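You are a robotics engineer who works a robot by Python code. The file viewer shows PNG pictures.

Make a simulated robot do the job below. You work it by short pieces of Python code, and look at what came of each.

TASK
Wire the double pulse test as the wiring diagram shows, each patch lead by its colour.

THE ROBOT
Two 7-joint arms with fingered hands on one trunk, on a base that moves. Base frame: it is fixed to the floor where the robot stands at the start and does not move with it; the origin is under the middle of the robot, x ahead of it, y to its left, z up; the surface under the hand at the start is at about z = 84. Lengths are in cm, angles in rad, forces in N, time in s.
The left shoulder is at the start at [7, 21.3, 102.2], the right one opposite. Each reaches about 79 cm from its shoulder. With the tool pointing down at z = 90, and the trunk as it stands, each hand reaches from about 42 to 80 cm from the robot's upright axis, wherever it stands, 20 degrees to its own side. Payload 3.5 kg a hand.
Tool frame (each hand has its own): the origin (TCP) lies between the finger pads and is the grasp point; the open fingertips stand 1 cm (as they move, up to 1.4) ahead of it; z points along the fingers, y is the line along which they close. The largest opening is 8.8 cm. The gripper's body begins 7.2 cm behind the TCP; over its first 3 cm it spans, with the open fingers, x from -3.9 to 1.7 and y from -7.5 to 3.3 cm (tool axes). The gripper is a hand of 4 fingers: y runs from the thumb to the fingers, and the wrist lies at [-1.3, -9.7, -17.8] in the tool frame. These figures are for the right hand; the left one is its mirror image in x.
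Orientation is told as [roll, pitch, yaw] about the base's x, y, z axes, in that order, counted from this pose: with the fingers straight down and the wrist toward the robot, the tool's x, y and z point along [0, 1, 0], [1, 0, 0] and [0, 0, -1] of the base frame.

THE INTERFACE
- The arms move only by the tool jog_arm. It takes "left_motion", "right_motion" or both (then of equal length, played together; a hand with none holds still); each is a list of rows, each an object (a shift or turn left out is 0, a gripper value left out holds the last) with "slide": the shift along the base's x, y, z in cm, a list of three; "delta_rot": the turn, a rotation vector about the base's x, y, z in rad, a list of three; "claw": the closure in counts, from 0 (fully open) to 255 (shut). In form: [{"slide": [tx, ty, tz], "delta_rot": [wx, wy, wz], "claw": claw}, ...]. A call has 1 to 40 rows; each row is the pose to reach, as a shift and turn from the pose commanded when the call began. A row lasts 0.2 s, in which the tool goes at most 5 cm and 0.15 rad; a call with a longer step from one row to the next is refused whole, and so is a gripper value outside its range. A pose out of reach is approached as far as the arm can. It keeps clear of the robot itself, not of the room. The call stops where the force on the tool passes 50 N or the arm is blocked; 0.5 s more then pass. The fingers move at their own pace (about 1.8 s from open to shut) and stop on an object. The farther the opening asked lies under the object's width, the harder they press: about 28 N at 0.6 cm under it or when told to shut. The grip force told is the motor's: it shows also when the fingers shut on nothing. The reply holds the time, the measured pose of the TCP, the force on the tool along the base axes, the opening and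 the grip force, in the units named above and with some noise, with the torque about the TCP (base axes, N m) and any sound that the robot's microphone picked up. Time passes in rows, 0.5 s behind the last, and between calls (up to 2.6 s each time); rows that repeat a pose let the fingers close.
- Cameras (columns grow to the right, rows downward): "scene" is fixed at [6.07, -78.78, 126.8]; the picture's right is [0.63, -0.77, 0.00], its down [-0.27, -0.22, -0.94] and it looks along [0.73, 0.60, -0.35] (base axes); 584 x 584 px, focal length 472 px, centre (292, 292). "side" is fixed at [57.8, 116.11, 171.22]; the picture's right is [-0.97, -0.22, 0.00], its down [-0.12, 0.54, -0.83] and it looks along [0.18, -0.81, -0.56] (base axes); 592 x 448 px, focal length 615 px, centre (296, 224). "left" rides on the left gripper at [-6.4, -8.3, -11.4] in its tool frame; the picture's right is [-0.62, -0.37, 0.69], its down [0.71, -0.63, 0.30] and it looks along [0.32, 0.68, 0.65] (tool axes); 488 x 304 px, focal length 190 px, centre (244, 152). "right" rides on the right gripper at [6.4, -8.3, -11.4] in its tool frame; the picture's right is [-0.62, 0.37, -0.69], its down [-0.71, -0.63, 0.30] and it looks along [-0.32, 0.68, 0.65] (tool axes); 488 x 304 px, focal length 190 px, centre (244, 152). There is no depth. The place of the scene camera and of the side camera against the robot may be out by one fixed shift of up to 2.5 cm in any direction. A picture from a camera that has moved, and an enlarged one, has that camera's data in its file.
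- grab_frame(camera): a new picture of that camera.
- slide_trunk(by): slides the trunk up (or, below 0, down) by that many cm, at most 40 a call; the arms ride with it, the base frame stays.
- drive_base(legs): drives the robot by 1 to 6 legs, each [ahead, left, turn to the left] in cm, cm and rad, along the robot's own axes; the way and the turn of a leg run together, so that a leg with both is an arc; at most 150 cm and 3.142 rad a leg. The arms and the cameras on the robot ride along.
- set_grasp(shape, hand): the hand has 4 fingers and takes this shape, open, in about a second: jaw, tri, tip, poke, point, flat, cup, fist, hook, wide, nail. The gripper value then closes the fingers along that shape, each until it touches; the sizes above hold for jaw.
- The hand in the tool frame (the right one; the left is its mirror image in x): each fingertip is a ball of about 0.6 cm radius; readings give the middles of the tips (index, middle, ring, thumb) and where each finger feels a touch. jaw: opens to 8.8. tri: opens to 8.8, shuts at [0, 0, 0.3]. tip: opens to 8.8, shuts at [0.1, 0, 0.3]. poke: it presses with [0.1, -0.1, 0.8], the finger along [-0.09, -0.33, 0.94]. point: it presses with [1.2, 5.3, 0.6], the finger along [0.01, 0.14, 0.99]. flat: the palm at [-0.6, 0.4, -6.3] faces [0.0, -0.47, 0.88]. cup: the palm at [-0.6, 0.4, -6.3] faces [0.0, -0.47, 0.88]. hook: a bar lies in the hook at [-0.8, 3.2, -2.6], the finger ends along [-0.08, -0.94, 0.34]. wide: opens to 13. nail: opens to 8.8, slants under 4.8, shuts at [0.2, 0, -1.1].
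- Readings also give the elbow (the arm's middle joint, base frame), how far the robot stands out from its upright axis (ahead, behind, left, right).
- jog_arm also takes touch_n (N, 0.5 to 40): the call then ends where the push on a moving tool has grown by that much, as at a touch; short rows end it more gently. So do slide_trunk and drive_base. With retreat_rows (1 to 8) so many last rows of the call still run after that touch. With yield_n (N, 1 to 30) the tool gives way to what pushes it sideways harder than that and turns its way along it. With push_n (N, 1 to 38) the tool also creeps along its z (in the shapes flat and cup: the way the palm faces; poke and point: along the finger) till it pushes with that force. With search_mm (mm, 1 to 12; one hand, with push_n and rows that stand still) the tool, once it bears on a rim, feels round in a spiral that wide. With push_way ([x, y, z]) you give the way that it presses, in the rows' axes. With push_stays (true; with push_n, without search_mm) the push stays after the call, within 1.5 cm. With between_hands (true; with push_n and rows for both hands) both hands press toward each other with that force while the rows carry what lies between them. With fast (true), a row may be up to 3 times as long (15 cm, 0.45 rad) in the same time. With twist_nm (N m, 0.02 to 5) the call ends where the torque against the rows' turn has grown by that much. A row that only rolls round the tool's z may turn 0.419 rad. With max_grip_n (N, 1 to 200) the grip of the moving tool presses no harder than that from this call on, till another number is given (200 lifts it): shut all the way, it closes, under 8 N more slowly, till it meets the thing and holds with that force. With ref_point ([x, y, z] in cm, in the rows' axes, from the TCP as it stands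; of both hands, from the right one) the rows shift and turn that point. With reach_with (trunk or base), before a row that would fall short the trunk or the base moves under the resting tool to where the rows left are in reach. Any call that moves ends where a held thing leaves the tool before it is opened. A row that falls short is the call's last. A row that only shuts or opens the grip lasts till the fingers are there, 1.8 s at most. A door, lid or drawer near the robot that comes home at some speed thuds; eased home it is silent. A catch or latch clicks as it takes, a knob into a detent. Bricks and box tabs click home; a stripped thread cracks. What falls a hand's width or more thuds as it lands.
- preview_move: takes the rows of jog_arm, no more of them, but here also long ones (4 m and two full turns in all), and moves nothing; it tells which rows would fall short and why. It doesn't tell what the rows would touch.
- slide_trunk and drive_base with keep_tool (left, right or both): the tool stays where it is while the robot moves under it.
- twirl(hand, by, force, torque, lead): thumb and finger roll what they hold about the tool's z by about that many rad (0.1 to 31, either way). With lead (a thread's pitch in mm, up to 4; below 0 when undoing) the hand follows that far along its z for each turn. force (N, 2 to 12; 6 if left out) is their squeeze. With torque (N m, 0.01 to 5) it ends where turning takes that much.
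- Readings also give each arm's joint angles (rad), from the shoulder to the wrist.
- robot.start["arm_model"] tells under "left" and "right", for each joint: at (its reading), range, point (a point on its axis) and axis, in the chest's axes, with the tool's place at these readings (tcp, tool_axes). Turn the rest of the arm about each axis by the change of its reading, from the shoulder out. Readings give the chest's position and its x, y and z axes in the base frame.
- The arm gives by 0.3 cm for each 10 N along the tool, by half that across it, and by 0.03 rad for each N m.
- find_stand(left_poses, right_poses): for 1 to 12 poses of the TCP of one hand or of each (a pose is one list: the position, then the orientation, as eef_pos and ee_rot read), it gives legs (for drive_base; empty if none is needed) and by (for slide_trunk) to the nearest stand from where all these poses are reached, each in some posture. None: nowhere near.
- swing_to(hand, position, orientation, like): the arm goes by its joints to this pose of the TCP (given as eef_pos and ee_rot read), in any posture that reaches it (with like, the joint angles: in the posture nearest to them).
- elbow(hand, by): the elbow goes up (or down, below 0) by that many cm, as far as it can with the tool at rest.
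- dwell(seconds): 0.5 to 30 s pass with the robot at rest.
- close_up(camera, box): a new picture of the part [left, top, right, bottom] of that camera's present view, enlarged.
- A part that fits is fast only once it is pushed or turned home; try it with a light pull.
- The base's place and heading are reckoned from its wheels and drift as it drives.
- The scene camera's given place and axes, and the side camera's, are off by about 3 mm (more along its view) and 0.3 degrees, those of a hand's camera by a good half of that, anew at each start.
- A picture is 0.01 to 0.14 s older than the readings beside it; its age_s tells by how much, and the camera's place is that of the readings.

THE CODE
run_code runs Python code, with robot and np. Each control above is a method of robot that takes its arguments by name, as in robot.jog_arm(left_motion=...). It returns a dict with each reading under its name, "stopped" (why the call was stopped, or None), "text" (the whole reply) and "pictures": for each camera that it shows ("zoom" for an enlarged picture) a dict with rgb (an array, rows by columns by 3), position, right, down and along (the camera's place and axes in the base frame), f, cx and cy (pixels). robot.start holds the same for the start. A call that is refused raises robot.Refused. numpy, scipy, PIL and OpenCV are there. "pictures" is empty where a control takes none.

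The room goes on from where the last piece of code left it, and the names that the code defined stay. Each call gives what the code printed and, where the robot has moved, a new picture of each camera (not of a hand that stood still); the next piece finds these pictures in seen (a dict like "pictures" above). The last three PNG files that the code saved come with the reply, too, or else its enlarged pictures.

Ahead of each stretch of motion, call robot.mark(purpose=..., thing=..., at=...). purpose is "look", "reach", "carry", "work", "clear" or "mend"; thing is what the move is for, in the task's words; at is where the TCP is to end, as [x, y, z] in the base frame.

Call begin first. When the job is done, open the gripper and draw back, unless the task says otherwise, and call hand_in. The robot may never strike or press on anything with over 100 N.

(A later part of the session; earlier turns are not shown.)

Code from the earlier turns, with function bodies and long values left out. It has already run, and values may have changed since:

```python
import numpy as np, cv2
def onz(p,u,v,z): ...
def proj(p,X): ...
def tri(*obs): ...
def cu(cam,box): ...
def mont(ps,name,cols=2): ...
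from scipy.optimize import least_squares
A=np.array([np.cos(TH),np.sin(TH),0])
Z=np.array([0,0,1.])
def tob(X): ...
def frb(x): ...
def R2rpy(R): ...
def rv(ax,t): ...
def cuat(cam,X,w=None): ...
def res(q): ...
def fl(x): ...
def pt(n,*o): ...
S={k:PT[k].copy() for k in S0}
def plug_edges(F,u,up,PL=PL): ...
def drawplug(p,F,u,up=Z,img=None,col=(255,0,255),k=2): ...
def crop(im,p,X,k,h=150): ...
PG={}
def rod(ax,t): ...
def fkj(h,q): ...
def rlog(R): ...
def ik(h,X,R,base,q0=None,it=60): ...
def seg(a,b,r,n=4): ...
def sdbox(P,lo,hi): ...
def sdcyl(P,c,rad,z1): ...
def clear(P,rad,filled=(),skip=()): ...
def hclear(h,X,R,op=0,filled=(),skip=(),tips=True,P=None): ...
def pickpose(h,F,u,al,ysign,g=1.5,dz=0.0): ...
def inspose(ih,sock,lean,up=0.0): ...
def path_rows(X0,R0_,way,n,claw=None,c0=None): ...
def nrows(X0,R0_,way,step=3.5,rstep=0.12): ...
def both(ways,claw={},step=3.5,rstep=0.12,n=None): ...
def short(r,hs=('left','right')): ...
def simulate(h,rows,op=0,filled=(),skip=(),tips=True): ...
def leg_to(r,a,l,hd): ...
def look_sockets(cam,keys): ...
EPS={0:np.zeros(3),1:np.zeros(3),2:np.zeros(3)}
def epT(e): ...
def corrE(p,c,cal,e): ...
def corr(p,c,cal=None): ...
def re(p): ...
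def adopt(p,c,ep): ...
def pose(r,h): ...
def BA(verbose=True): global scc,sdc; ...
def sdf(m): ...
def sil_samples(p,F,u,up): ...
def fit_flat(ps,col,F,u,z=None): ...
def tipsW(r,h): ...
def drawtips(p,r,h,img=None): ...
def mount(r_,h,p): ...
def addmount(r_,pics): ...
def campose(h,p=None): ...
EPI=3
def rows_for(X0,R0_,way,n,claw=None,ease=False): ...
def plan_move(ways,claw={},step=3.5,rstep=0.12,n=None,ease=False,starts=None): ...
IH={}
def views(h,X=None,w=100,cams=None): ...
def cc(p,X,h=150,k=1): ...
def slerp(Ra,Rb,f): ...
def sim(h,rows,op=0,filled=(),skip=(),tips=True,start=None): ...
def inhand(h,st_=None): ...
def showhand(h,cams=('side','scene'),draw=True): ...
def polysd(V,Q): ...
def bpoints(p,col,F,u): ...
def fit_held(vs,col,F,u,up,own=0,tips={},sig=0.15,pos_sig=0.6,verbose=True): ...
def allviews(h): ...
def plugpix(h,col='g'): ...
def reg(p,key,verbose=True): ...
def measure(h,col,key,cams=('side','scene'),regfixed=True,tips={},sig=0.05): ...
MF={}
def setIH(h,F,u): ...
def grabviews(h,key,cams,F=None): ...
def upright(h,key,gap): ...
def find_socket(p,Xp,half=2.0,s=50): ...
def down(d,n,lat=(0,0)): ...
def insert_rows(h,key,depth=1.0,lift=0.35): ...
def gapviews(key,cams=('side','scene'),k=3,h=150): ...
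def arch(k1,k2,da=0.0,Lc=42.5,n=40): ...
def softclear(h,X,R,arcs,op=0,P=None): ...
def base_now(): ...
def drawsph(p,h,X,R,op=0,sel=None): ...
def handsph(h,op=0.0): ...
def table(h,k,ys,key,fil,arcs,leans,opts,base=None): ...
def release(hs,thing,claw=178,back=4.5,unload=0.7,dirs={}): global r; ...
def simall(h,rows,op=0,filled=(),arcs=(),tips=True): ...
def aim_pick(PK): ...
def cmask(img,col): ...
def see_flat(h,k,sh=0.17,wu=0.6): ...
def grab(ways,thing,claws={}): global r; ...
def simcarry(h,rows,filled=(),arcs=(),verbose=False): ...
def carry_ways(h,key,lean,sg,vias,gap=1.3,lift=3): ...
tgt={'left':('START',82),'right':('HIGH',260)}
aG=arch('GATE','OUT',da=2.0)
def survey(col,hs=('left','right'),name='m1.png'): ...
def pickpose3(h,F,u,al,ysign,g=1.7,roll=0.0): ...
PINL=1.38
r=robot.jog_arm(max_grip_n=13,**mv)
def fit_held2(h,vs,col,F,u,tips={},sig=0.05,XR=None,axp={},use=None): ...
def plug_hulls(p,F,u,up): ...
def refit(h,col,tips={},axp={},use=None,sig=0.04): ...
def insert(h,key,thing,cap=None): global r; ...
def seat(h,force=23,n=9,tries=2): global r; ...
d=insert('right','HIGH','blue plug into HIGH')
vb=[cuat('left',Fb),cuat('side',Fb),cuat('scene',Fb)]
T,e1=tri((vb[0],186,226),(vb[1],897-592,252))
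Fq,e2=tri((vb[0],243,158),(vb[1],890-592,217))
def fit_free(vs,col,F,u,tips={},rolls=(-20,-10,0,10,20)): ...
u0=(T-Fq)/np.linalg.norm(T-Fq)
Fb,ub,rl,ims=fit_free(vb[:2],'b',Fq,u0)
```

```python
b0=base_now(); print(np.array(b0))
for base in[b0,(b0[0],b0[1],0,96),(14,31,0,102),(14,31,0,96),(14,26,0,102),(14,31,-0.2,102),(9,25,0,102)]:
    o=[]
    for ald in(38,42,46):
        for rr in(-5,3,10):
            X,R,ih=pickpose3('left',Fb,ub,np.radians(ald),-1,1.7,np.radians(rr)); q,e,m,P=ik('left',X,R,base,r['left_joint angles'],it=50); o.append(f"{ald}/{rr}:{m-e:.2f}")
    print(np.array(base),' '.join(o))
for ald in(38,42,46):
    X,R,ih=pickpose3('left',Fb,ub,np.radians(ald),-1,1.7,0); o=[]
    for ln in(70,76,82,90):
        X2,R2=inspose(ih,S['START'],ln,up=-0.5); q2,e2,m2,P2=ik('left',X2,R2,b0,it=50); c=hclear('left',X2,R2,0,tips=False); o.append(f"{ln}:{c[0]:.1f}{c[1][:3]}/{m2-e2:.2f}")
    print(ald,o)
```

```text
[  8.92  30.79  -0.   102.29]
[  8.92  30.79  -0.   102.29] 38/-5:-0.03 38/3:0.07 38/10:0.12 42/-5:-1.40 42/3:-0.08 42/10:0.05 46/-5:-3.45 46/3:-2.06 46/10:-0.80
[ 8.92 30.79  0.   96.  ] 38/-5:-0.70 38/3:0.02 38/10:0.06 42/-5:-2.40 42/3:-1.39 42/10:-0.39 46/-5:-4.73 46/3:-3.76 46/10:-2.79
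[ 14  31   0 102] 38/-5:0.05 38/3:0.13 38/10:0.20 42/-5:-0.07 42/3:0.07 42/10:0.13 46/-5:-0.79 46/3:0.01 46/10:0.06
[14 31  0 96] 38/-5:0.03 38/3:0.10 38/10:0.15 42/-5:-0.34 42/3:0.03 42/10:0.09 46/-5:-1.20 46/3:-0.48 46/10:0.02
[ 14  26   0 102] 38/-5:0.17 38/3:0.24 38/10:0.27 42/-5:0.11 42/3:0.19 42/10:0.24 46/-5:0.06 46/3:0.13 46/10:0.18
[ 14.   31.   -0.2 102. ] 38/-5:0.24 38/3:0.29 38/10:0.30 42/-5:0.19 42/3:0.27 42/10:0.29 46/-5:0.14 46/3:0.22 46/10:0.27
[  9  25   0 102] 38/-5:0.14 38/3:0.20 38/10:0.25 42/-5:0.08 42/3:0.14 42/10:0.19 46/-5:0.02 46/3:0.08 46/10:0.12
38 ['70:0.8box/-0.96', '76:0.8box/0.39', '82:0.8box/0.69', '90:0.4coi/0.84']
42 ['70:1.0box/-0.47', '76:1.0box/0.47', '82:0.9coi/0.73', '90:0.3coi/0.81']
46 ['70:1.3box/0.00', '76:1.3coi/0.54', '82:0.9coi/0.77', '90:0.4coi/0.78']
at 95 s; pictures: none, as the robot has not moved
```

```python
X,R,ih=pickpose3('left',Fb,ub,np.radians(39),-1,1.7,np.radians(2)); Xl0,Rl0=campose('left')
ways={'left':[(X*0.7+Xl0*0.3+Z*3+A*1.5,slerp(Rl0,R,0.8)),(X-R[:,2]*3.5,R)]}
Xy,Ry,_=pickpose('right',*PG['yR'],np.radians(50),1,g=1.9); X0,R0_=campose('right')
ways['right']=[(X0*0.68+Xy*0.32+Z*6,slerp(R0_,Ry,0.25)),(Xy+Z*9+A*2,slerp(R0_,Ry,0.85)),(Xy+Z*6,Ry)]
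mv=plan_move(ways,{'left':176,'right':178},step=3.0,rstep=0.115)
print(len(mv['left_motion']),[simall(h,mv[h+'_motion'],0.8,('GATE','OUT','HIGH'),[aG]) for h in ways]); pv=robot.preview_move(**mv)['text']; print(pv.split('\n')[0])
if 'every row' in pv:
    robot.mark(purpose='mend',thing='blue patch lead',at=fl(X))
    r=robot.jog_arm(**mv); short(r)
    vb=[cuat('left',Fb-ub*1.2),cuat('side',Fb)]; Fb2,ub2,rl,ims=fit_free(vb,'b',Fb,ub,rolls=(-10,0)); mont(ims,'m1.png',4)
```

```text
15 [(1.2, 'coil', 10.7), (1.7, 'mod', 12.5)]
left hand would fall short: row 15 (row 15: the arm would meet the robot's body; short by 1.2 cm and 0.017 rad; the last pose is in reach with the trunk moved by 5.0 cm; with reach_with the robot looks for a place from which the rows are in reach)
at 95 s; pictures: scene, side
```

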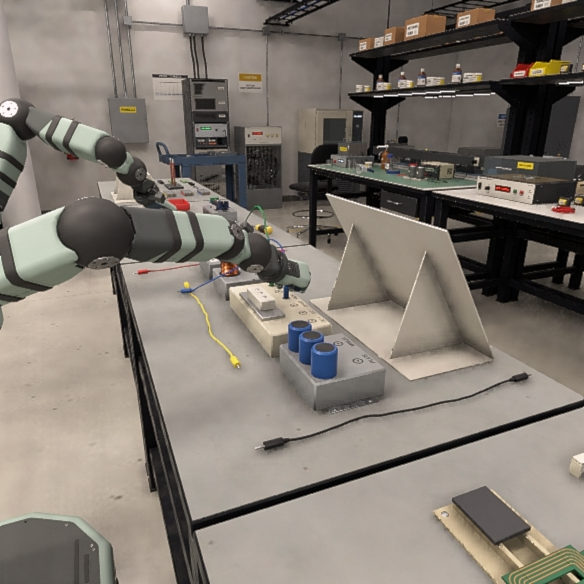

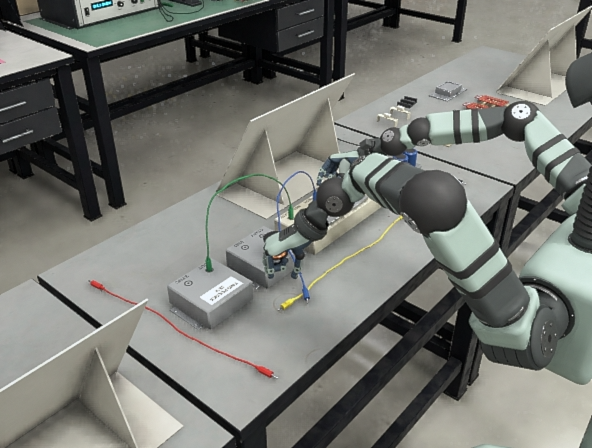

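```python
jobs={}
X,R,ih=pickpose3('left',Fb,ub,np.radians(42),-1,1.7,0); jobs['bL']=('left',X,R); jobs['START']=('left',*inspose(ih,S['START'],82,-0.5))
X,R,ih=pickpose('right',*PG['yR'],np.radians(51),1,1.9); jobs['yR']=('right',X,R); jobs['MID']=('right',*inspose(ih,S['MID'],199,-0.5)); jobs['MIDup']=('right',*inspose(ih,S['MID'],199,3))
X,R,ih=pickpose('left',*PG['yL'],np.radians(46),-1,1.8); jobs['yL']=('left',X,R); jobs['END']=('left',*inspose(ih,S['END'],118,-0.5))
X,R,ih=pickpose('left',*PG['rN'],np.radians(42),-1,1.8); jobs['rN']=('left',X,R); jobs['DC+L']=('left',*inspose(ih,S['DC+'],115,-0.5)); jobs['DC-L']=('left',*inspose(ih,S['DC-'],115,-0.5))
X,R,ih=pickpose('right',*PG['kN'],np.radians(42),1,1.8); jobs['kN']=('right',X,R); jobs['MINUS']=('right',*inspose(ih,S['MINUS'],270,-0.5)); jobs['PLUS']=('right',*inspose(ih,S['PLUS'],270,-0.5))
print(list(jobs))
for base in[(a,l,hd,z) for a in(14,16) for l in(26,30,34) for hd in(0,) for z in(102,108)]:
    o=[]
    for k,(h,X,R) in jobs.items(): q,e,m,P=ik(h,X,R,base,it=50); o.append(m-e)
    print(base,np.array(o))
```

```text
['bL', 'START', 'yR', 'MID', 'MIDup', 'yL', 'END', 'rN', 'DC+L', 'DC-L', 'kN', 'MINUS', 'PLUS']
(14, 26, 0, 102) [ 0.16  0.91  0.03 -8.2  -8.89  0.31  0.56  0.32  0.24  0.3   0.22  0.83  0.92]
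(14, 26, 0, 108) [ 0.17  0.97 -0.02 -7.85 -7.94  0.31  0.71  0.36  0.25  0.3   0.25  0.99  0.87]
(14, 30, 0, 102) [ 0.07  0.88  0.12 -0.78 -1.24  0.29  0.56  0.29  0.16  0.25  0.29  0.89  0.72]
(14, 30, 0, 108) [ 0.08  0.91  0.08 -0.4  -0.59  0.26  0.71  0.31  0.17  0.26  0.33  0.97  0.64]
(14, 34, 0, 102) [-0.52  0.84  0.2   0.11  0.1   0.22  0.56  0.26  0.01  0.17  0.38  0.87  0.39]
(14, 34, 0, 108) [-0.35  0.83  0.16  0.11  0.11  0.18  0.71  0.28  0.04  0.19  0.42  0.82  0.33]
(16, 26, 0, 102) [ 0.18  0.83  0.02 -5.75 -6.26  0.27  0.5   0.33  0.25  0.3   0.23  0.75  0.84]
(16, 26, 0, 108) [ 0.19  0.98 -0.09 -5.55 -5.59  0.31  0.66  0.37  0.26  0.31  0.26  0.91  0.97]
(16, 30, 0, 102) [ 0.09  0.81  0.1  -0.08 -0.25  0.29  0.5   0.3   0.18  0.26  0.29  0.79  0.9 ]
(16, 30, 0, 108) [ 0.1   0.94  0.06 -0.01 -0.03  0.23  0.66  0.32  0.2   0.27  0.32  0.96  0.84]
(16, 34, 0, 102) [-0.11  0.81  0.18  0.12  0.12  0.2   0.51  0.28  0.06  0.19  0.36  0.86  0.66]
(16, 34, 0, 108) [-0.01  0.86  0.13  0.11  0.12  0.15  0.67  0.29  0.09  0.21  0.4   0.96  0.58]
at 95 s; pictures: none, as the robot has not moved
```

```python
def odo(X,R):
    Re,t=epT(EPS[EPI]); return fl(Re.T@(X-t))+fl(R2rpy(Re.T@R))
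for ald,rr in((39,2),(39,8),(36,5),(43,3)):
    X,R,ih=pickpose3('left',Fb,ub,np.radians(ald),-1,1.7,np.radians(rr))
    fs=robot.find_stand(left_poses=[odo(X,R),odo(X-R[:,2]*3.5,R),odo(*inspose(ih,S['START'],82,-0.5)),odo(*inspose(ih,S['START'],82,3))]); 
    mv=plan_move({'left':[(X*0.7+Xl0*0.3+Z*3+A*1.5,slerp(Rl0,R,0.8)),(X-R[:,2]*3.5,R),(X,R)]},step=3.0,rstep=0.115)
    print(ald,rr,fs['text'],'|',robot.preview_move(**mv)['text'].split('\n')[0])
```

```text
39 2 legs: [[7.5, 0.0, 0.0], [0.0, 0.0, -0.262]]
by: 0.0 | every row is in reach
39 8 legs: [[7.5, 0.0, 0.0], [0.0, 0.0, -0.262]]
by: 0.0 | every row is in reach
36 5 legs: [[7.5, 0.0, 0.0], [0.0, 0.0, -0.262]]
by: 0.0 | every row is in reach
43 3 legs: [[7.5, 0.0, 0.0], [0.0, 0.0, -0.262]]
by: 0.0 | left hand would fall short: row 7 (row 7: the arm would meet the robot's body; short by 2.2 cm and 0.035 rad; another posture of the arm reaches the last pose; with reach_with the robot looks for a place from which the rows are in reach)
at 95 s; pictures: scene, side
```

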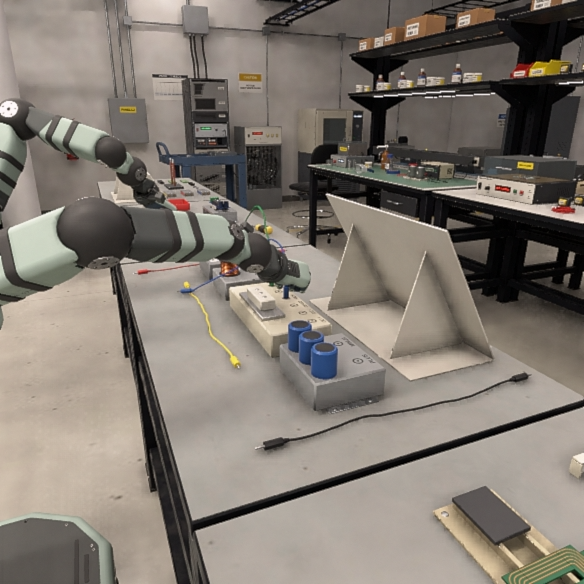

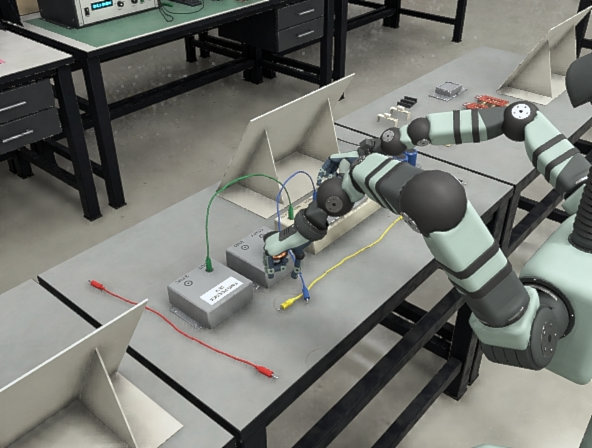

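```python
X,R,ih=pickpose3('left',Fb,ub,np.radians(39),-1,1.7,np.radians(2))
ways={'left':[(X*0.7+Xl0*0.3+Z*3+A*1.0,slerp(Rl0,R,0.8)),(X-R[:,2]*3.5,R)]}
Xy,Ry,_=pickpose('right',*PG['yR'],np.radians(10),1,g=1.9); X0,R0_=campose('right')
ways['right']=[(X0*0.68+Xy*0.32+Z*6,slerp(R0_,Ry,0.3)),(Xy+Z*10,Ry)]
mv=plan_move(ways,{'left':176,'right':178},step=3.0,rstep=0.115)
print(len(mv['left_motion']),[simall(h,mv[h+'_motion'],0.8,('GATE','OUT','HIGH'),[aG]) for h in ways]); pv=robot.preview_move(**mv)['text']; print(pv.split('\n')[0])
if 'every row' in pv:
    robot.mark(purpose='mend',thing='blue patch lead',at=fl(X))
    r=robot.jog_arm(**mv); short(r)
    vb=[cuat('left',Fb-ub*1.2),cuat('side',Fb)]; Fb2,ub2,rl,ims=fit_free(vb,'b',Fb,ub,rolls=(-10,0)); mont(ims,'m1.png',4)
```

```text
9 [(1.2, 'coil', 10.7), (1.8, 'mod', 13.0)]
every row is in reach
t 98.2 stopped: None
  left [63.11 49.56 88.38] F [-0.4   0.13 -0.1 ] w 2.58 grip 0.1 q [ 2.08 -0.36  0.27  0.96  1.46 -0.78 -0.12] tips [-0.11, 1.93, 0.44] [-0.08, -2.04, 0.25]
  right [62.    9.89 94.96] F [-0.5   0.53  0.4 ] w 2.43 grip 0.1 q [ 2.68  0.34  0.56  1.9   0.8  -0.14 -0.29] tips [0.05, 1.9, 0.4] [0.04, -2.05, 0.34]
  > left joints allow a turn about the tool's z of: [2.269, 0.0]
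  > right joints allow a turn about the tool's z of: [1.222, -2.793]
free plug [59.74 51.81 84.75] [-0.75  0.64 -0.14] roll 10 off [ 0.    0.   -0.1  -0.19] cost 0.13
m1.png cell 300 300
at 98 s; pictures: scene, right, left, side, m1.png
```

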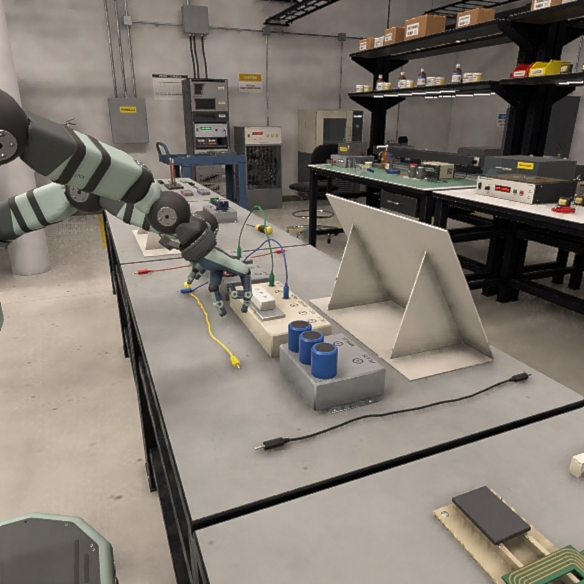

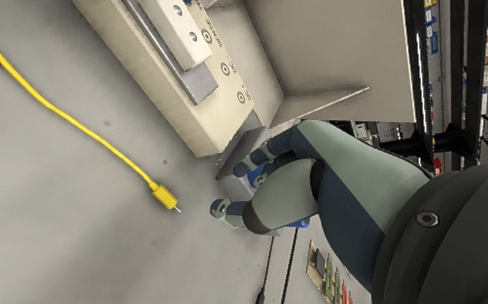

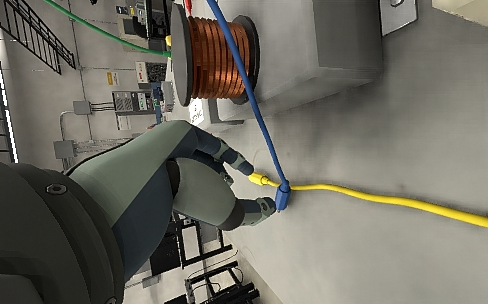

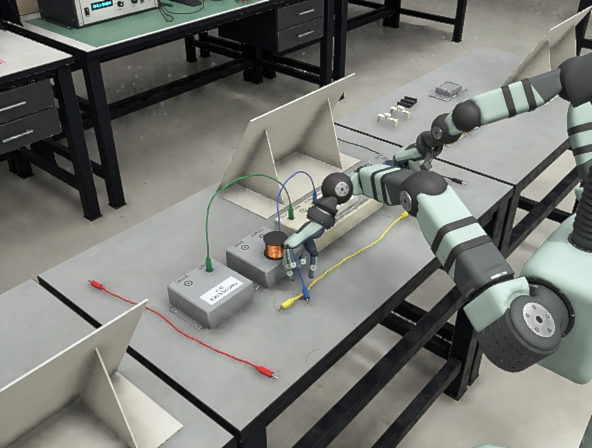

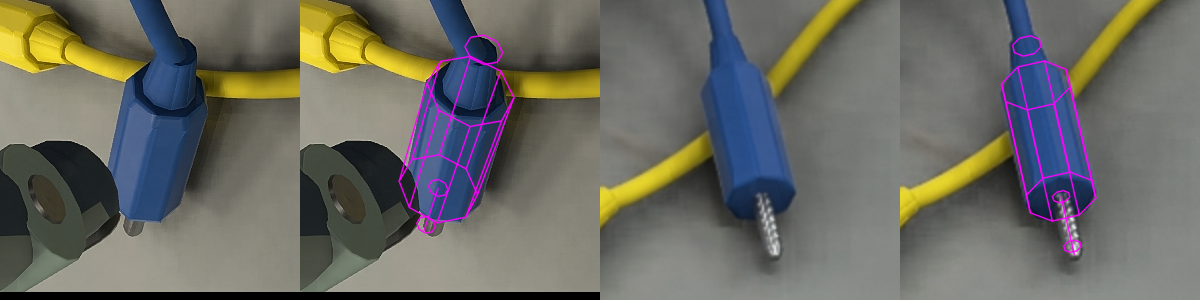

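```python
Fm=(Fb+Fb2)/2; um=(ub+ub2)/np.linalg.norm(ub+ub2)
X,R,IH['left']=pickpose3('left',Fm,um,np.radians(39),-1,1.7,np.radians(1))
mv=plan_move({'left':[(X-R[:,2]*1.5,R),(X,R)]},step=0.9,ease=1)
rows=mv['left_motion']; rows+= [dict(rows[-1]),dict(rows[-1],claw=255)]
print(robot.preview_move(left_motion=rows)['text'].split('\n')[0])
robot.mark(purpose='mend',thing='blue patch lead',at=fl(X))
r=robot.jog_arm(left_motion=rows,max_grip_n=17); short(r,['left'])
vs=views('left',campose('left')[0],100,['side']); X=campose('left')[0]; mont([cc(vs[0],X),cc(vs[1],X,k=2)],'m1.png',2)
```

```text
every row is in reach
t 101.0 stopped: None
  left [61.47 50.7  85.11] F [-0.02  0.89  0.7 ] w 0.08 grip 17.1 q [ 2.14 -0.3   0.36  1.23  1.35 -0.66  0.12] tips [-0.18, 0.74, 0.43] [0.33, -0.98, 0.21]
  > left_mean force: [0.32, 0.15, 0.4]
  > left_touch: [[-0.1, 0.38, 0.45], -, -, [0.26, -0.62, 0.22]]
  > right_mean force: [0.03, 0.06, 0.04]
  > left joints allow a turn about the tool's z of: [2.443, 0.0]
m1.png cell 300 300
at 101 s; pictures: scene, left, side, m1.png
```

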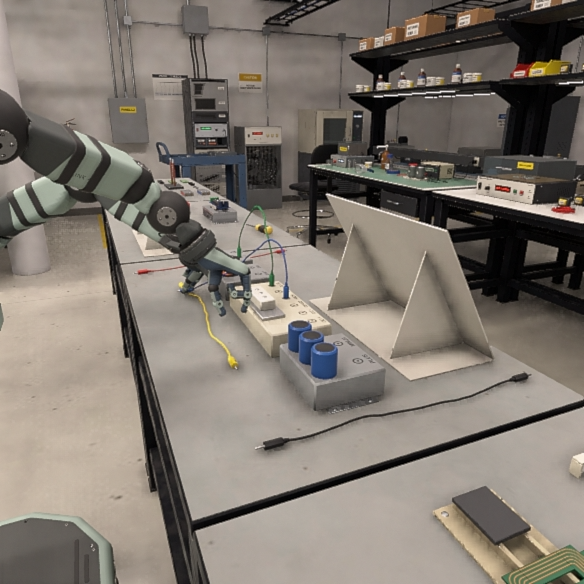

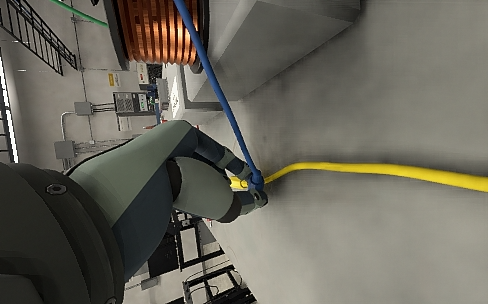

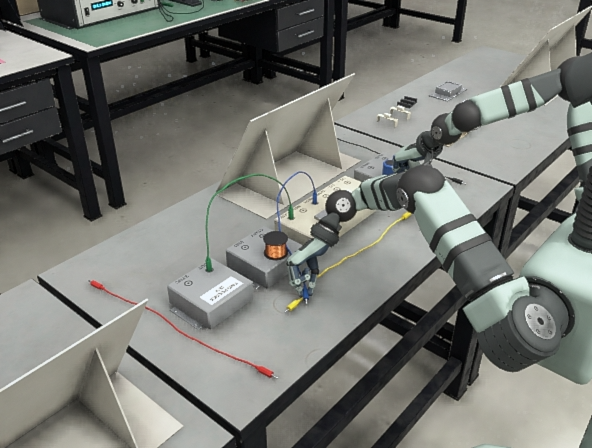

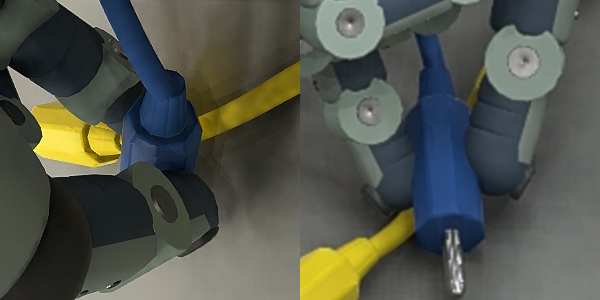

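```python
robot.mark(purpose='carry',thing='blue patch lead',at=fl(S['START']+Z*4))
r=robot.jog_arm(left_motion=[{'slide':[0,0,z]} for z in(0.3,0.8,1.5,2.5)]); short(r,['left'])
vs=views('left',campose('left')[0],100,['side']); X=campose('left')[0]; mont([cc(vs[0],X),cc(vs[1],X,k=2)],'m1.png',2)
```

```text
t 102.2 stopped: None
  left [61.43 50.84 87.72] F [-0.7  -0.59 -0.3 ] w 0.06 grip 17.2 q [ 2.21 -0.34  0.29  1.25  1.28 -0.75  0.12] tips [-0.17, 0.64, 0.37] [0.46, -1.06, 0.15]
  > left_touch: [[-0.13, 0.43, 0.41], -, -, [0.27, -0.66, 0.15]]
  > left joints allow a turn about the tool's z of: [2.269, 0.0]
m1.png cell 300 300
at 102 s; pictures: scene, left, side, m1.png
```

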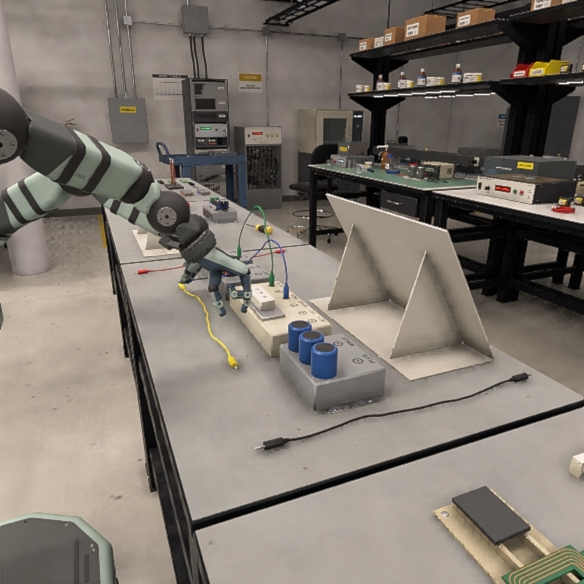

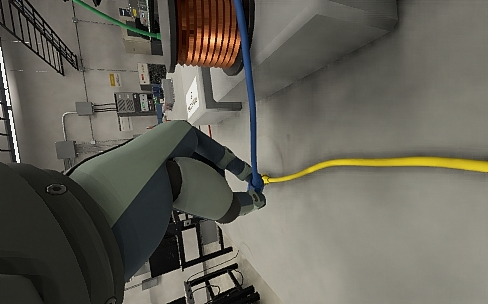

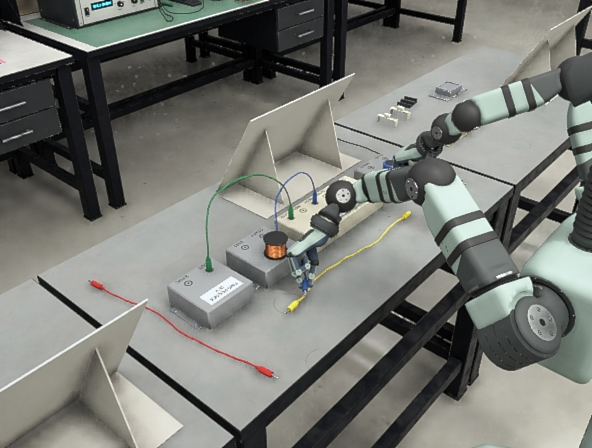

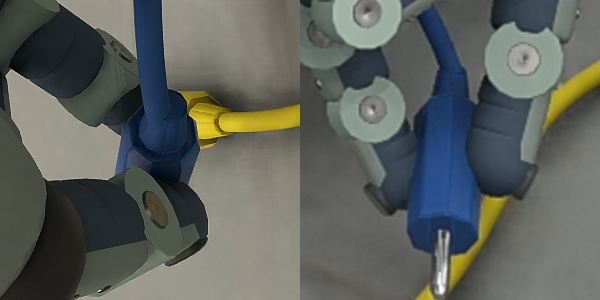

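```python
h='left'; X0,R0_=campose(h); X1,R1=inspose(IH[h],S['START'],84,up=PINL+1.2); vias=[(-9,-1.2,4.2),(-3,-0.8,2.3)]
ways={h:[(X0+frb([-0.5,0,3]),slerp(R0_,R1,0.12)),((X0+Z*3)*0.55+(X1+frb(vias[0]))*0.45+Z*2.5,slerp(R0_,R1,0.6))]+[(X1+frb(v),R1) for v in vias]+[(X1,R1)]}
mv=plan_move(ways,{'left':255},step=2.4,rstep=0.10,ease=1)
simcarry(h,mv[h+'_motion'],('GATE','OUT'),[aG],True); pv=robot.preview_move(**mv)['text']; print(len(mv['left_motion']),pv.split('\n')[0])
if 'every row' in pv:
    robot.mark(purpose='carry',thing='blue patch lead',at=fl(X1))
    r=robot.jog_arm(max_grip_n=8,**mv); short(r,['left'])
```

```text
3.9co/3.9ta/14.0 5.3co/5.3ta/15.6 5.2co/5.8ta/15.8 4.9co/6.4ta/15.2 4.6co/6.2co/14.5 4.4co/5.6co/13.8 4.3co/5.1co/13.2 4.1co/4.9co/12.5 4.0co/4.6co/11.9 3.6co/3.9co/11.2 3.4co/3.2co/10.5 3.3co/2.7co/9.8 3.5co/2.2co/9.1 3.7co/2.1co/8.4 3.9co/2.2co/7.8 3.6co/1.8co/6.7 2.9co/1.3co/5.2 2.4co/1.8co/4.3 2.2co/2.4co/4.1 2.0co/1.9bo/3.1 2.2co/1.1bo/2.4
21 every row is in reach
t 107.5 stopped: None
  left [79.34 45.15 93.47] F [ 0.31  0.05 -0.7 ] w 0.07 grip 7.8 q [ 1.88  0.5   0.85  0.86 -0.04 -0.73 -0.13] tips [-0.17, 0.68, 0.4] [0.19, -1.24, 0.31]
  > left_touch: [[0.0, 0.41, 0.45], -, -, [0.12, -0.78, 0.28]]
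  > left joints allow a turn about the tool's z of: [0.524, -0.873]
at 108 s; pictures: scene, left, side
```

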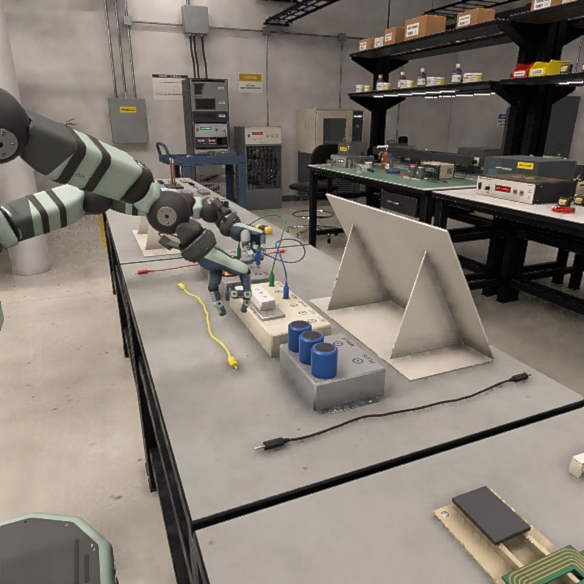

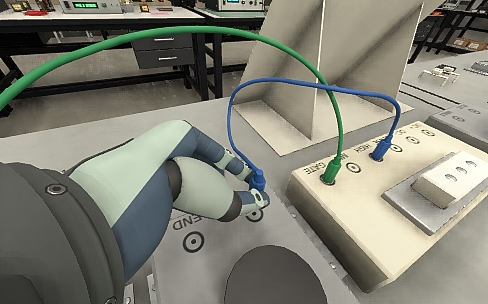

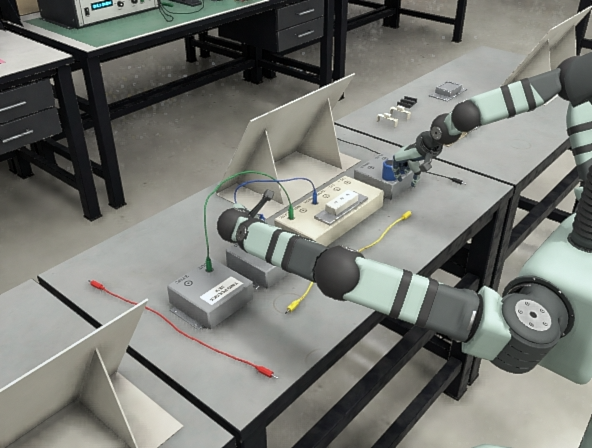

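```python
tgt['left']=('START',84); survey('b',('left',))
```

```text
left START match 0.59 cam shift [-0.15 -0.09]
left tip-socket [-0.09 -0.19  1.33] tilt [-1.38 -4.29] off [-0.01 -0.09 -0.   -0.   -0.01  0.01] in hand [ 1.12 -0.03  1.49] [ 0.73 -0.02  0.69]
m1.png cell 300 300
at 110 s; pictures: m1.png
```

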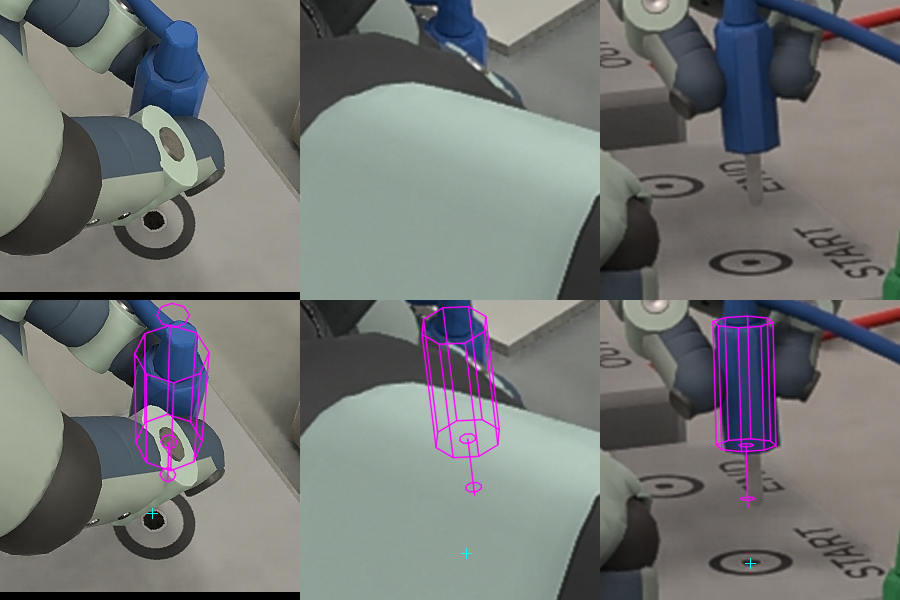

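```python
a,b=refit('left','b',{2:(156,206)},{0:[(182,35),(176,72),(167,112)],2:[(144.5,30),(151.5,150)],1:[(154,12)]},use=[]); mont(b,'m1.png',3)
```

```text
left tip-socket [0.18 0.07 1.23] tilt [ 2.33 -0.04] off [ 0.07  0.01 -0.01  0.    0.    0.  ] in hand [1.3  0.13 1.41] [0.78 0.04 0.62]
m1.png cell 300 300
at 110 s; pictures: m1.png
```

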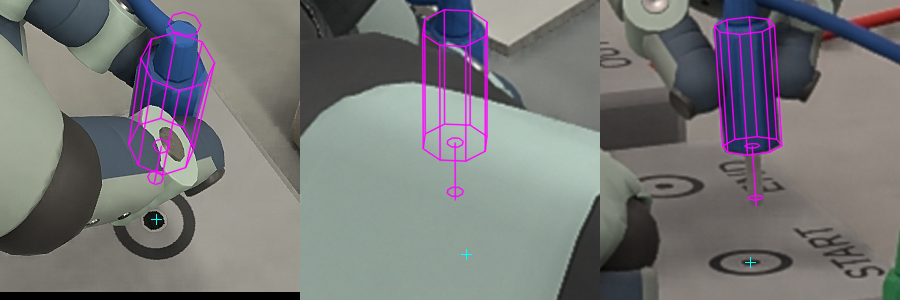

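```python
MF['left']=(MF['left'][0]+frb([-0.02,-0.03,0]),MF['left'][1])
d=insert('left','START','blue plug into START')
if d>0.55: print(seat('left'))
mont(gapviews('START')+[cc(cuat('left',S['START']+Z*2,90),S['START']+Z*2)],'m1.png',3)
```

```text
t 113.1 stopped: stopped in row 12 (left hand): the force on the tool changed by as much as was asked; the commanded pose now lies on the row's line, as far along as the tool got
  left [79.29 44.95 91.59] F [-0.62 -0.55 -1.2 ] w 0.07 grip 7.3 q [ 1.83  0.47  0.85  0.81 -0.04 -0.75 -0.11] tips [-0.17, 0.68, 0.4] [0.05, -1.18, 0.43]
  > left_touch: [[-0.11, 0.24, 0.32], -, -, [0.09, -0.73, 0.31]]
  > left joints allow a turn about the tool's z of: [0.524, -0.873]
  > stopped in row 12 (left hand): the force on the tool changed by as much as was asked; the commanded pose now lies on the row's line, as far along as the tool got
depth by hand 0.71
t 115.0 stopped: None
  left [79.34 45.16 90.4 ] F [-1.87  1.84 20.5 ] w 0.0 grip 28.2 q [ 1.78  0.47  0.86  0.78 -0.08 -0.74 -0.13] tips [-0.2, 0.61, 0.4] [-0.2, -1.04, 0.21]
  > left_mean force: [-1.15, 1.06, 12.66]
  > left_touch: [[-0.09, 0.41, 0.27], -, -, [-0.22, -0.8, 0.27]]
  > right_mean force: [0.1, 0.12, 0.0]
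  > left joints allow a turn about the tool's z of: [0.349, -0.873]
  > heard: snap
sank 1.2 z 90.43
True
m1.png cell 300 300
at 115 s; pictures: scene, left, side, m1.png
```

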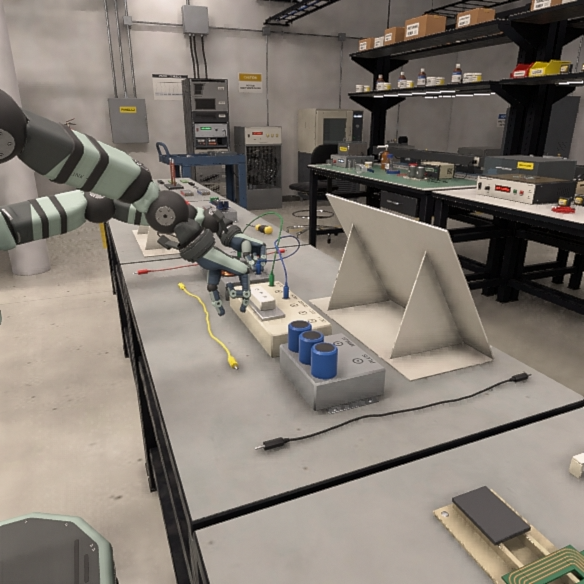

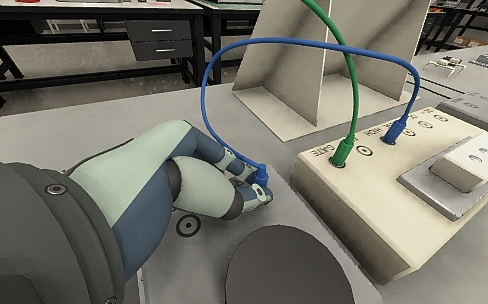

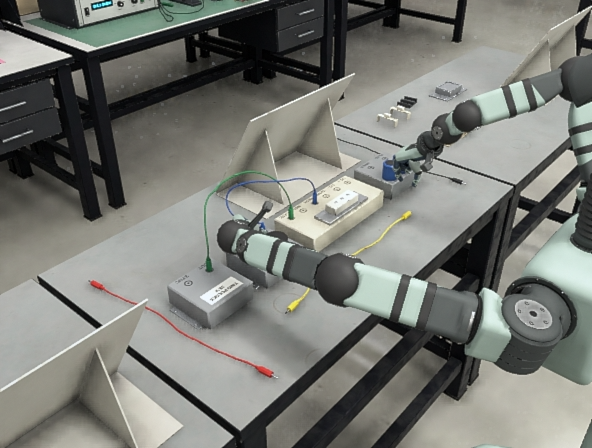

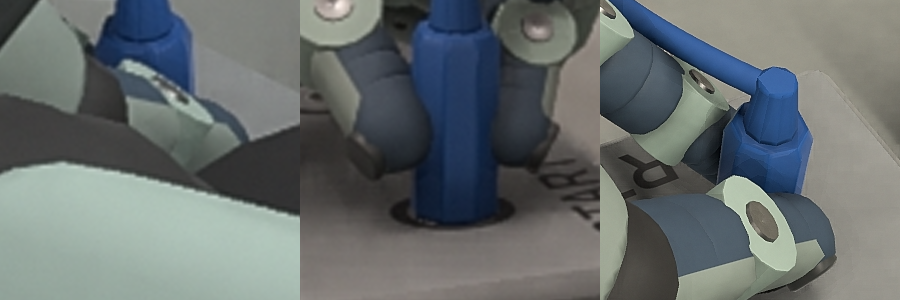

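```python
X,R=campose('left')
release(['left'],'blue patch lead',back=5.0,dirs={'left':-R[:,2]+Z*0.45-A*0.2})
ims=[]
for k,cams in(('yL',['side']),('yR',['right','scene'])):
    ps=[cuat(c,PG[k][0]-PG[k][1]) for c in cams]; m=cmask(ps[0]['rgb'],'y'); d=cv2.distanceTransform(m,cv2.DIST_L2,5); v,u_=np.unravel_index(d.argmax(),d.shape)
    c=onz(ps[0],u_,v,84.66); best=None
    for ang in(-25,0,25):
        u0=rv(Z,np.radians(ang))@PG[k][1]; f=fit_flat(ps[:1],'y',c+u0*1.3,u0)
        if best is None or f[2]<best[2]: best=f
    F,u,e=best; print(k,tob(F),tob(u),e); PG[k]=(F,u); ims+=[crop(drawplug(p,F,u,k=2 if p['f']>2000 else 1),p,F-u,2 if p['f']>2000 else 1) for p in ps]
mont(ims,'m1.png',3)
```

```text
t 117.7 stopped: None
  left [78.83 47.97 93.5 ] F [-0.49  0.08  0.9 ] w 2.59 grip 0.1 q [ 1.88  0.52  0.83  0.8  -0.04 -0.82 -0.11] tips [-0.1, 1.88, 0.35] [0.04, -2.02, 0.15]
  > left joints allow a turn about the tool's z of: [0.349, -0.873]
yL [60.62 56.82 84.66] [-0.1  1.   0. ] 0.2535160386790757
yR [61.29  8.06 84.66] [-0.01 -1.    0.  ] 0.30287083348257837
m1.png cell 300 300
at 118 s; pictures: scene, left, side, m1.png
```

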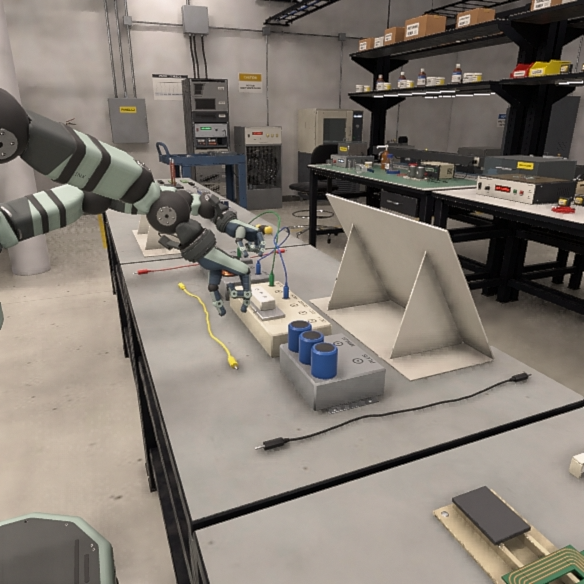

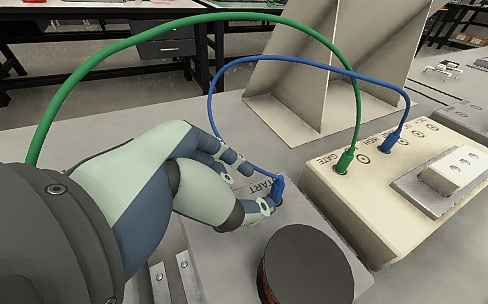

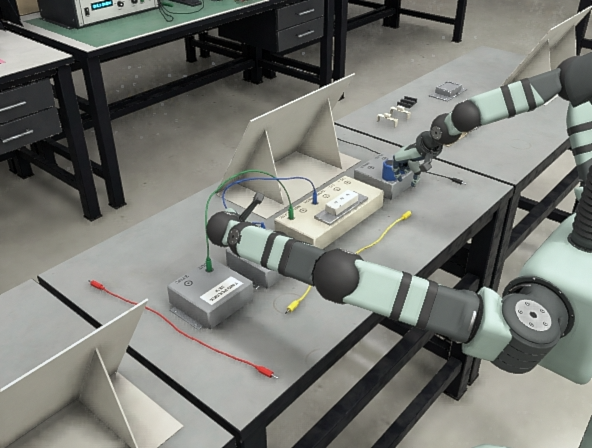

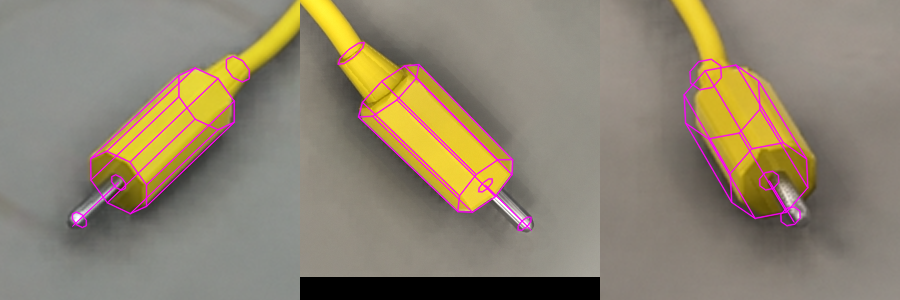

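```python
PK={'left':('yL',-1,46,1.8)}
X,R,_=pickpose('left',*PG['yL'],np.radians(46),-1,g=1.8); X0,R0_=campose('left')
ways={'left':[(X0+frb([-2.2,2.2,2.2]),R0_),(X0+frb([-8,5,3.6]),slerp(R0_,R,0.15)),(X+Z*9+A*2,slerp(R0_,R,0.8)),(X+Z*4.5,R)]}
mv=plan_move(ways,{'left':178},step=3.0,rstep=0.115)
print(len(mv['left_motion']),simall('left',mv['left_motion'],0.8,('GATE','OUT','START'),[aG])); pv=robot.preview_move(**mv)['text']; print(pv.split('\n')[0])
if 'every row' in pv:
    robot.mark(purpose='reach',thing='yellow patch lead',at=fl(X))
    r=robot.jog_arm(**mv); short(r,['left']); ways,ims=aim_pick(PK); mont(ims,'m1.png',1)
    mont([cu('side',[170,130,340,260]),cu('scene',[210,180,330,300])],'m2.png')
```

```text
17 (1.5, 'coil', 1.5)
every row is in reach
t 122.3 stopped: None
  left [61.22 54.98 89.53] F [-0.63  0.12 -0.8 ] w 2.59 grip 0.0 q [ 2.51 -0.24  0.34  1.9   0.94 -0.08 -0.11] tips [-0.1, 1.88, 0.35] [0.04, -2.02, 0.15]
  > left joints allow a turn about the tool's z of: [3.142, 0.0]
yL seen [60.63 56.85 84.66] -> [60.62 56.83 84.67] [-0.09  1.    0.  ] fit 0.37 was [60.62 56.82 84.66]
left [60.85 54.87 89.51] -> [60.83 54.86 84.96] [ 0.02 -0.07 -0.04]
m1.png cell 488 304
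m2.png cell 592 584
at 122 s; pictures: scene, left, side, m1.png, m2.png
```

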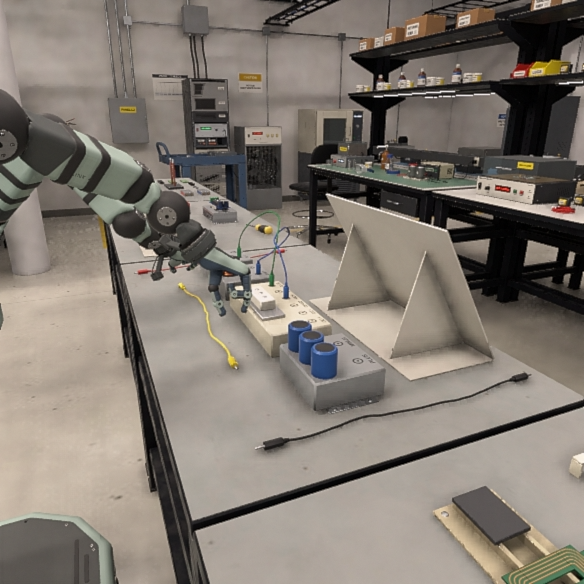

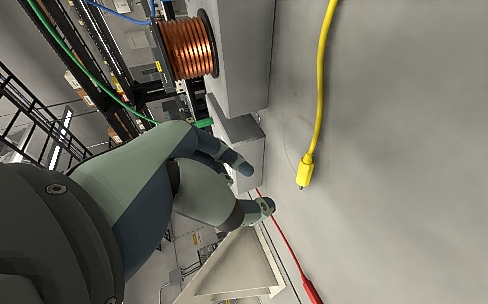

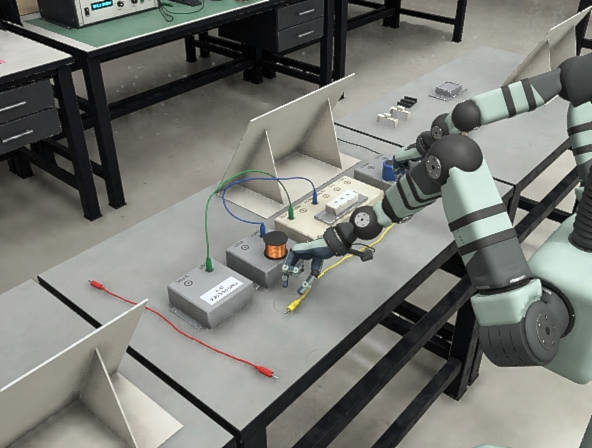

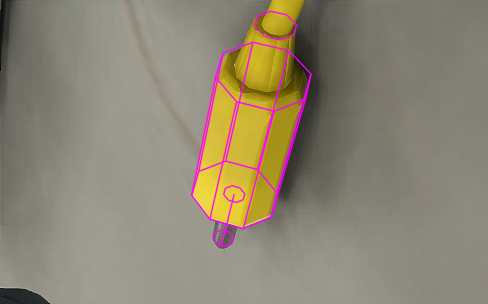

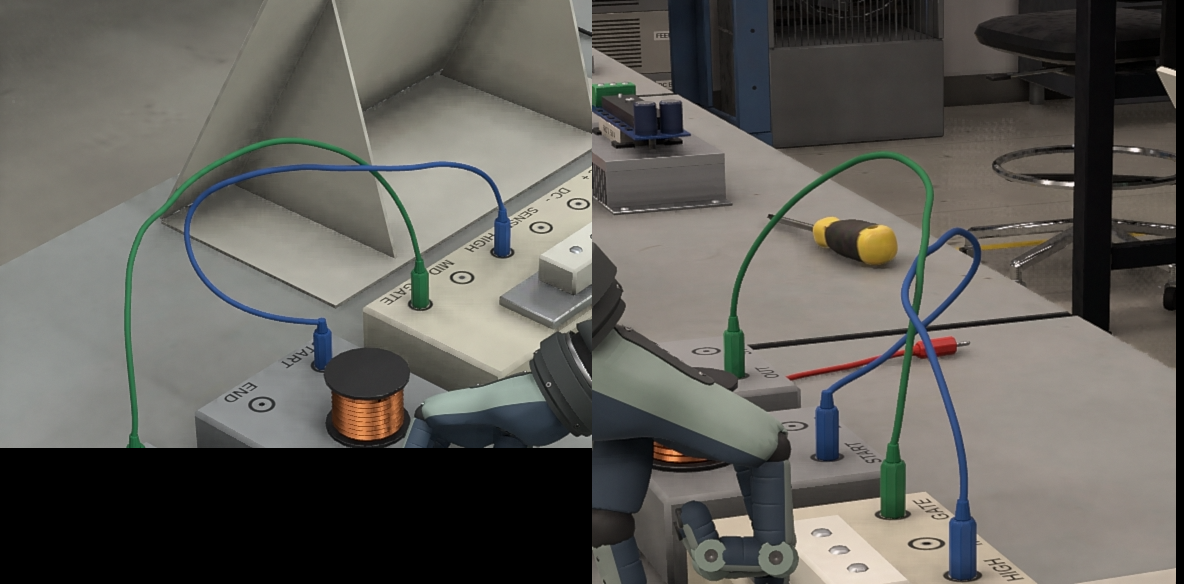

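```python
def grab1(h,ways,thing,cap=14,dz=-0.04):
    global r
    w={h:[ways[h][0],(ways[h][1][0]+Z*dz,ways[h][1][1])]}
    rows=plan_move(w,step=0.9,ease=1)[h+'_motion']; rows+=[dict(rows[-1]),dict(rows[-1],claw=255)]
    pv=robot.preview_move(**{h+'_motion':rows})['text']
    if 'every row' not in pv: print(pv); return
    robot.mark(purpose='reach',thing=thing,at=fl(w[h][-1][0]))
    r=robot.jog_arm(max_grip_n=cap,**{h+'_motion':rows}); short(r,[h])
    X=campose(h)[0]; print(tob(X)); vs=views(h,X,100,['side','scene']); mont([cc(vs[0],X),cc(vs[1],X,k=2),cc(vs[2],X,k=2)],'m1.png',3)
grab1('left',ways,'yellow patch lead')
```

```text
t 124.4 stopped: None
  left [61.24 54.72 84.93] F [0.45 0.01 2.1 ] w 1.28 grip 0.0 q [ 2.34 -0.18  0.41  1.87  1.08  0.04 -0.07] tips [0.01, 1.42, 0.42] [-0.01, -1.37, 0.21]
  > left_mean force: [0.38, -0.79, 1.44]
  > left_touch: [[-0.2, 1.62, 1.16], -, -, -]
  > right_mean force: [0.23, -0.1, -0.18]
  > left joints allow a turn about the tool's z of: [3.665, -0.524]
[60.72 54.79 84.83]
m1.png cell 300 300
at 124 s; pictures: scene, left, side, m1.png
```

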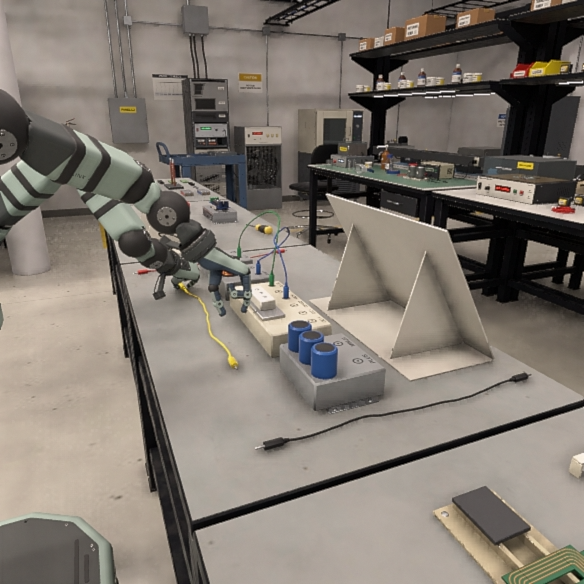

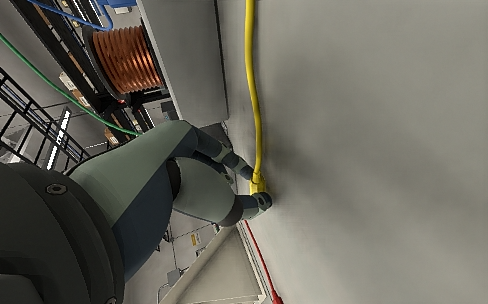

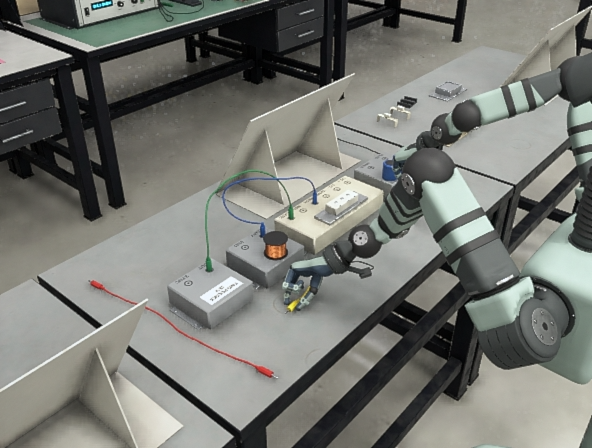

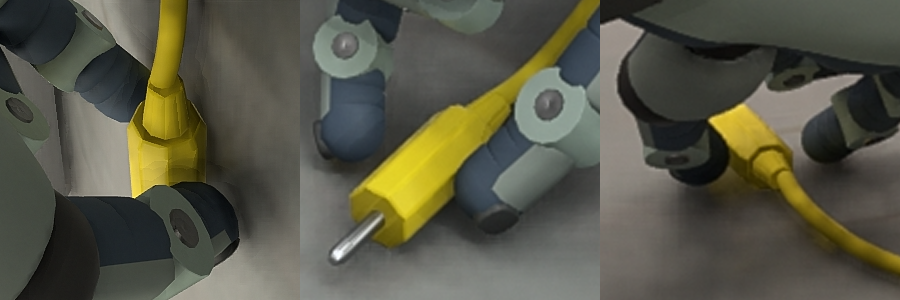

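```python
r=robot.jog_arm(left_motion=[{'slide':[0,0,0.06],'claw':255}]*3,max_grip_n=14); short(r,['left'])
X=campose('left')[0]; vs=views('left',X,100,['side','scene']); mont([cc(vs[0],X),cc(vs[1],X,k=2),cc(vs[2],X,k=2)],'m1.png',3)
```

```text
t 126.2 stopped: None
  left [61.26 54.76 84.96] F [-0.22 -0.23  2.2 ] w 0.6 grip 14.4 q [ 2.34 -0.18  0.41  1.87  1.07  0.04 -0.07] tips [-0.17, 0.84, 0.44] [0.03, -1.1, 0.21]
  > left_mean force: [-0.16, -0.09, 2.2]
  > left_touch: [[-0.05, 0.6, 0.37], -, -, [0.02, -0.68, 0.22]]
  > right_mean force: [0.5, -0.04, 0.2]
  > left joints allow a turn about the tool's z of: [3.665, -0.524]
m1.png cell 300 300
at 126 s; pictures: scene, left, side, m1.png
```

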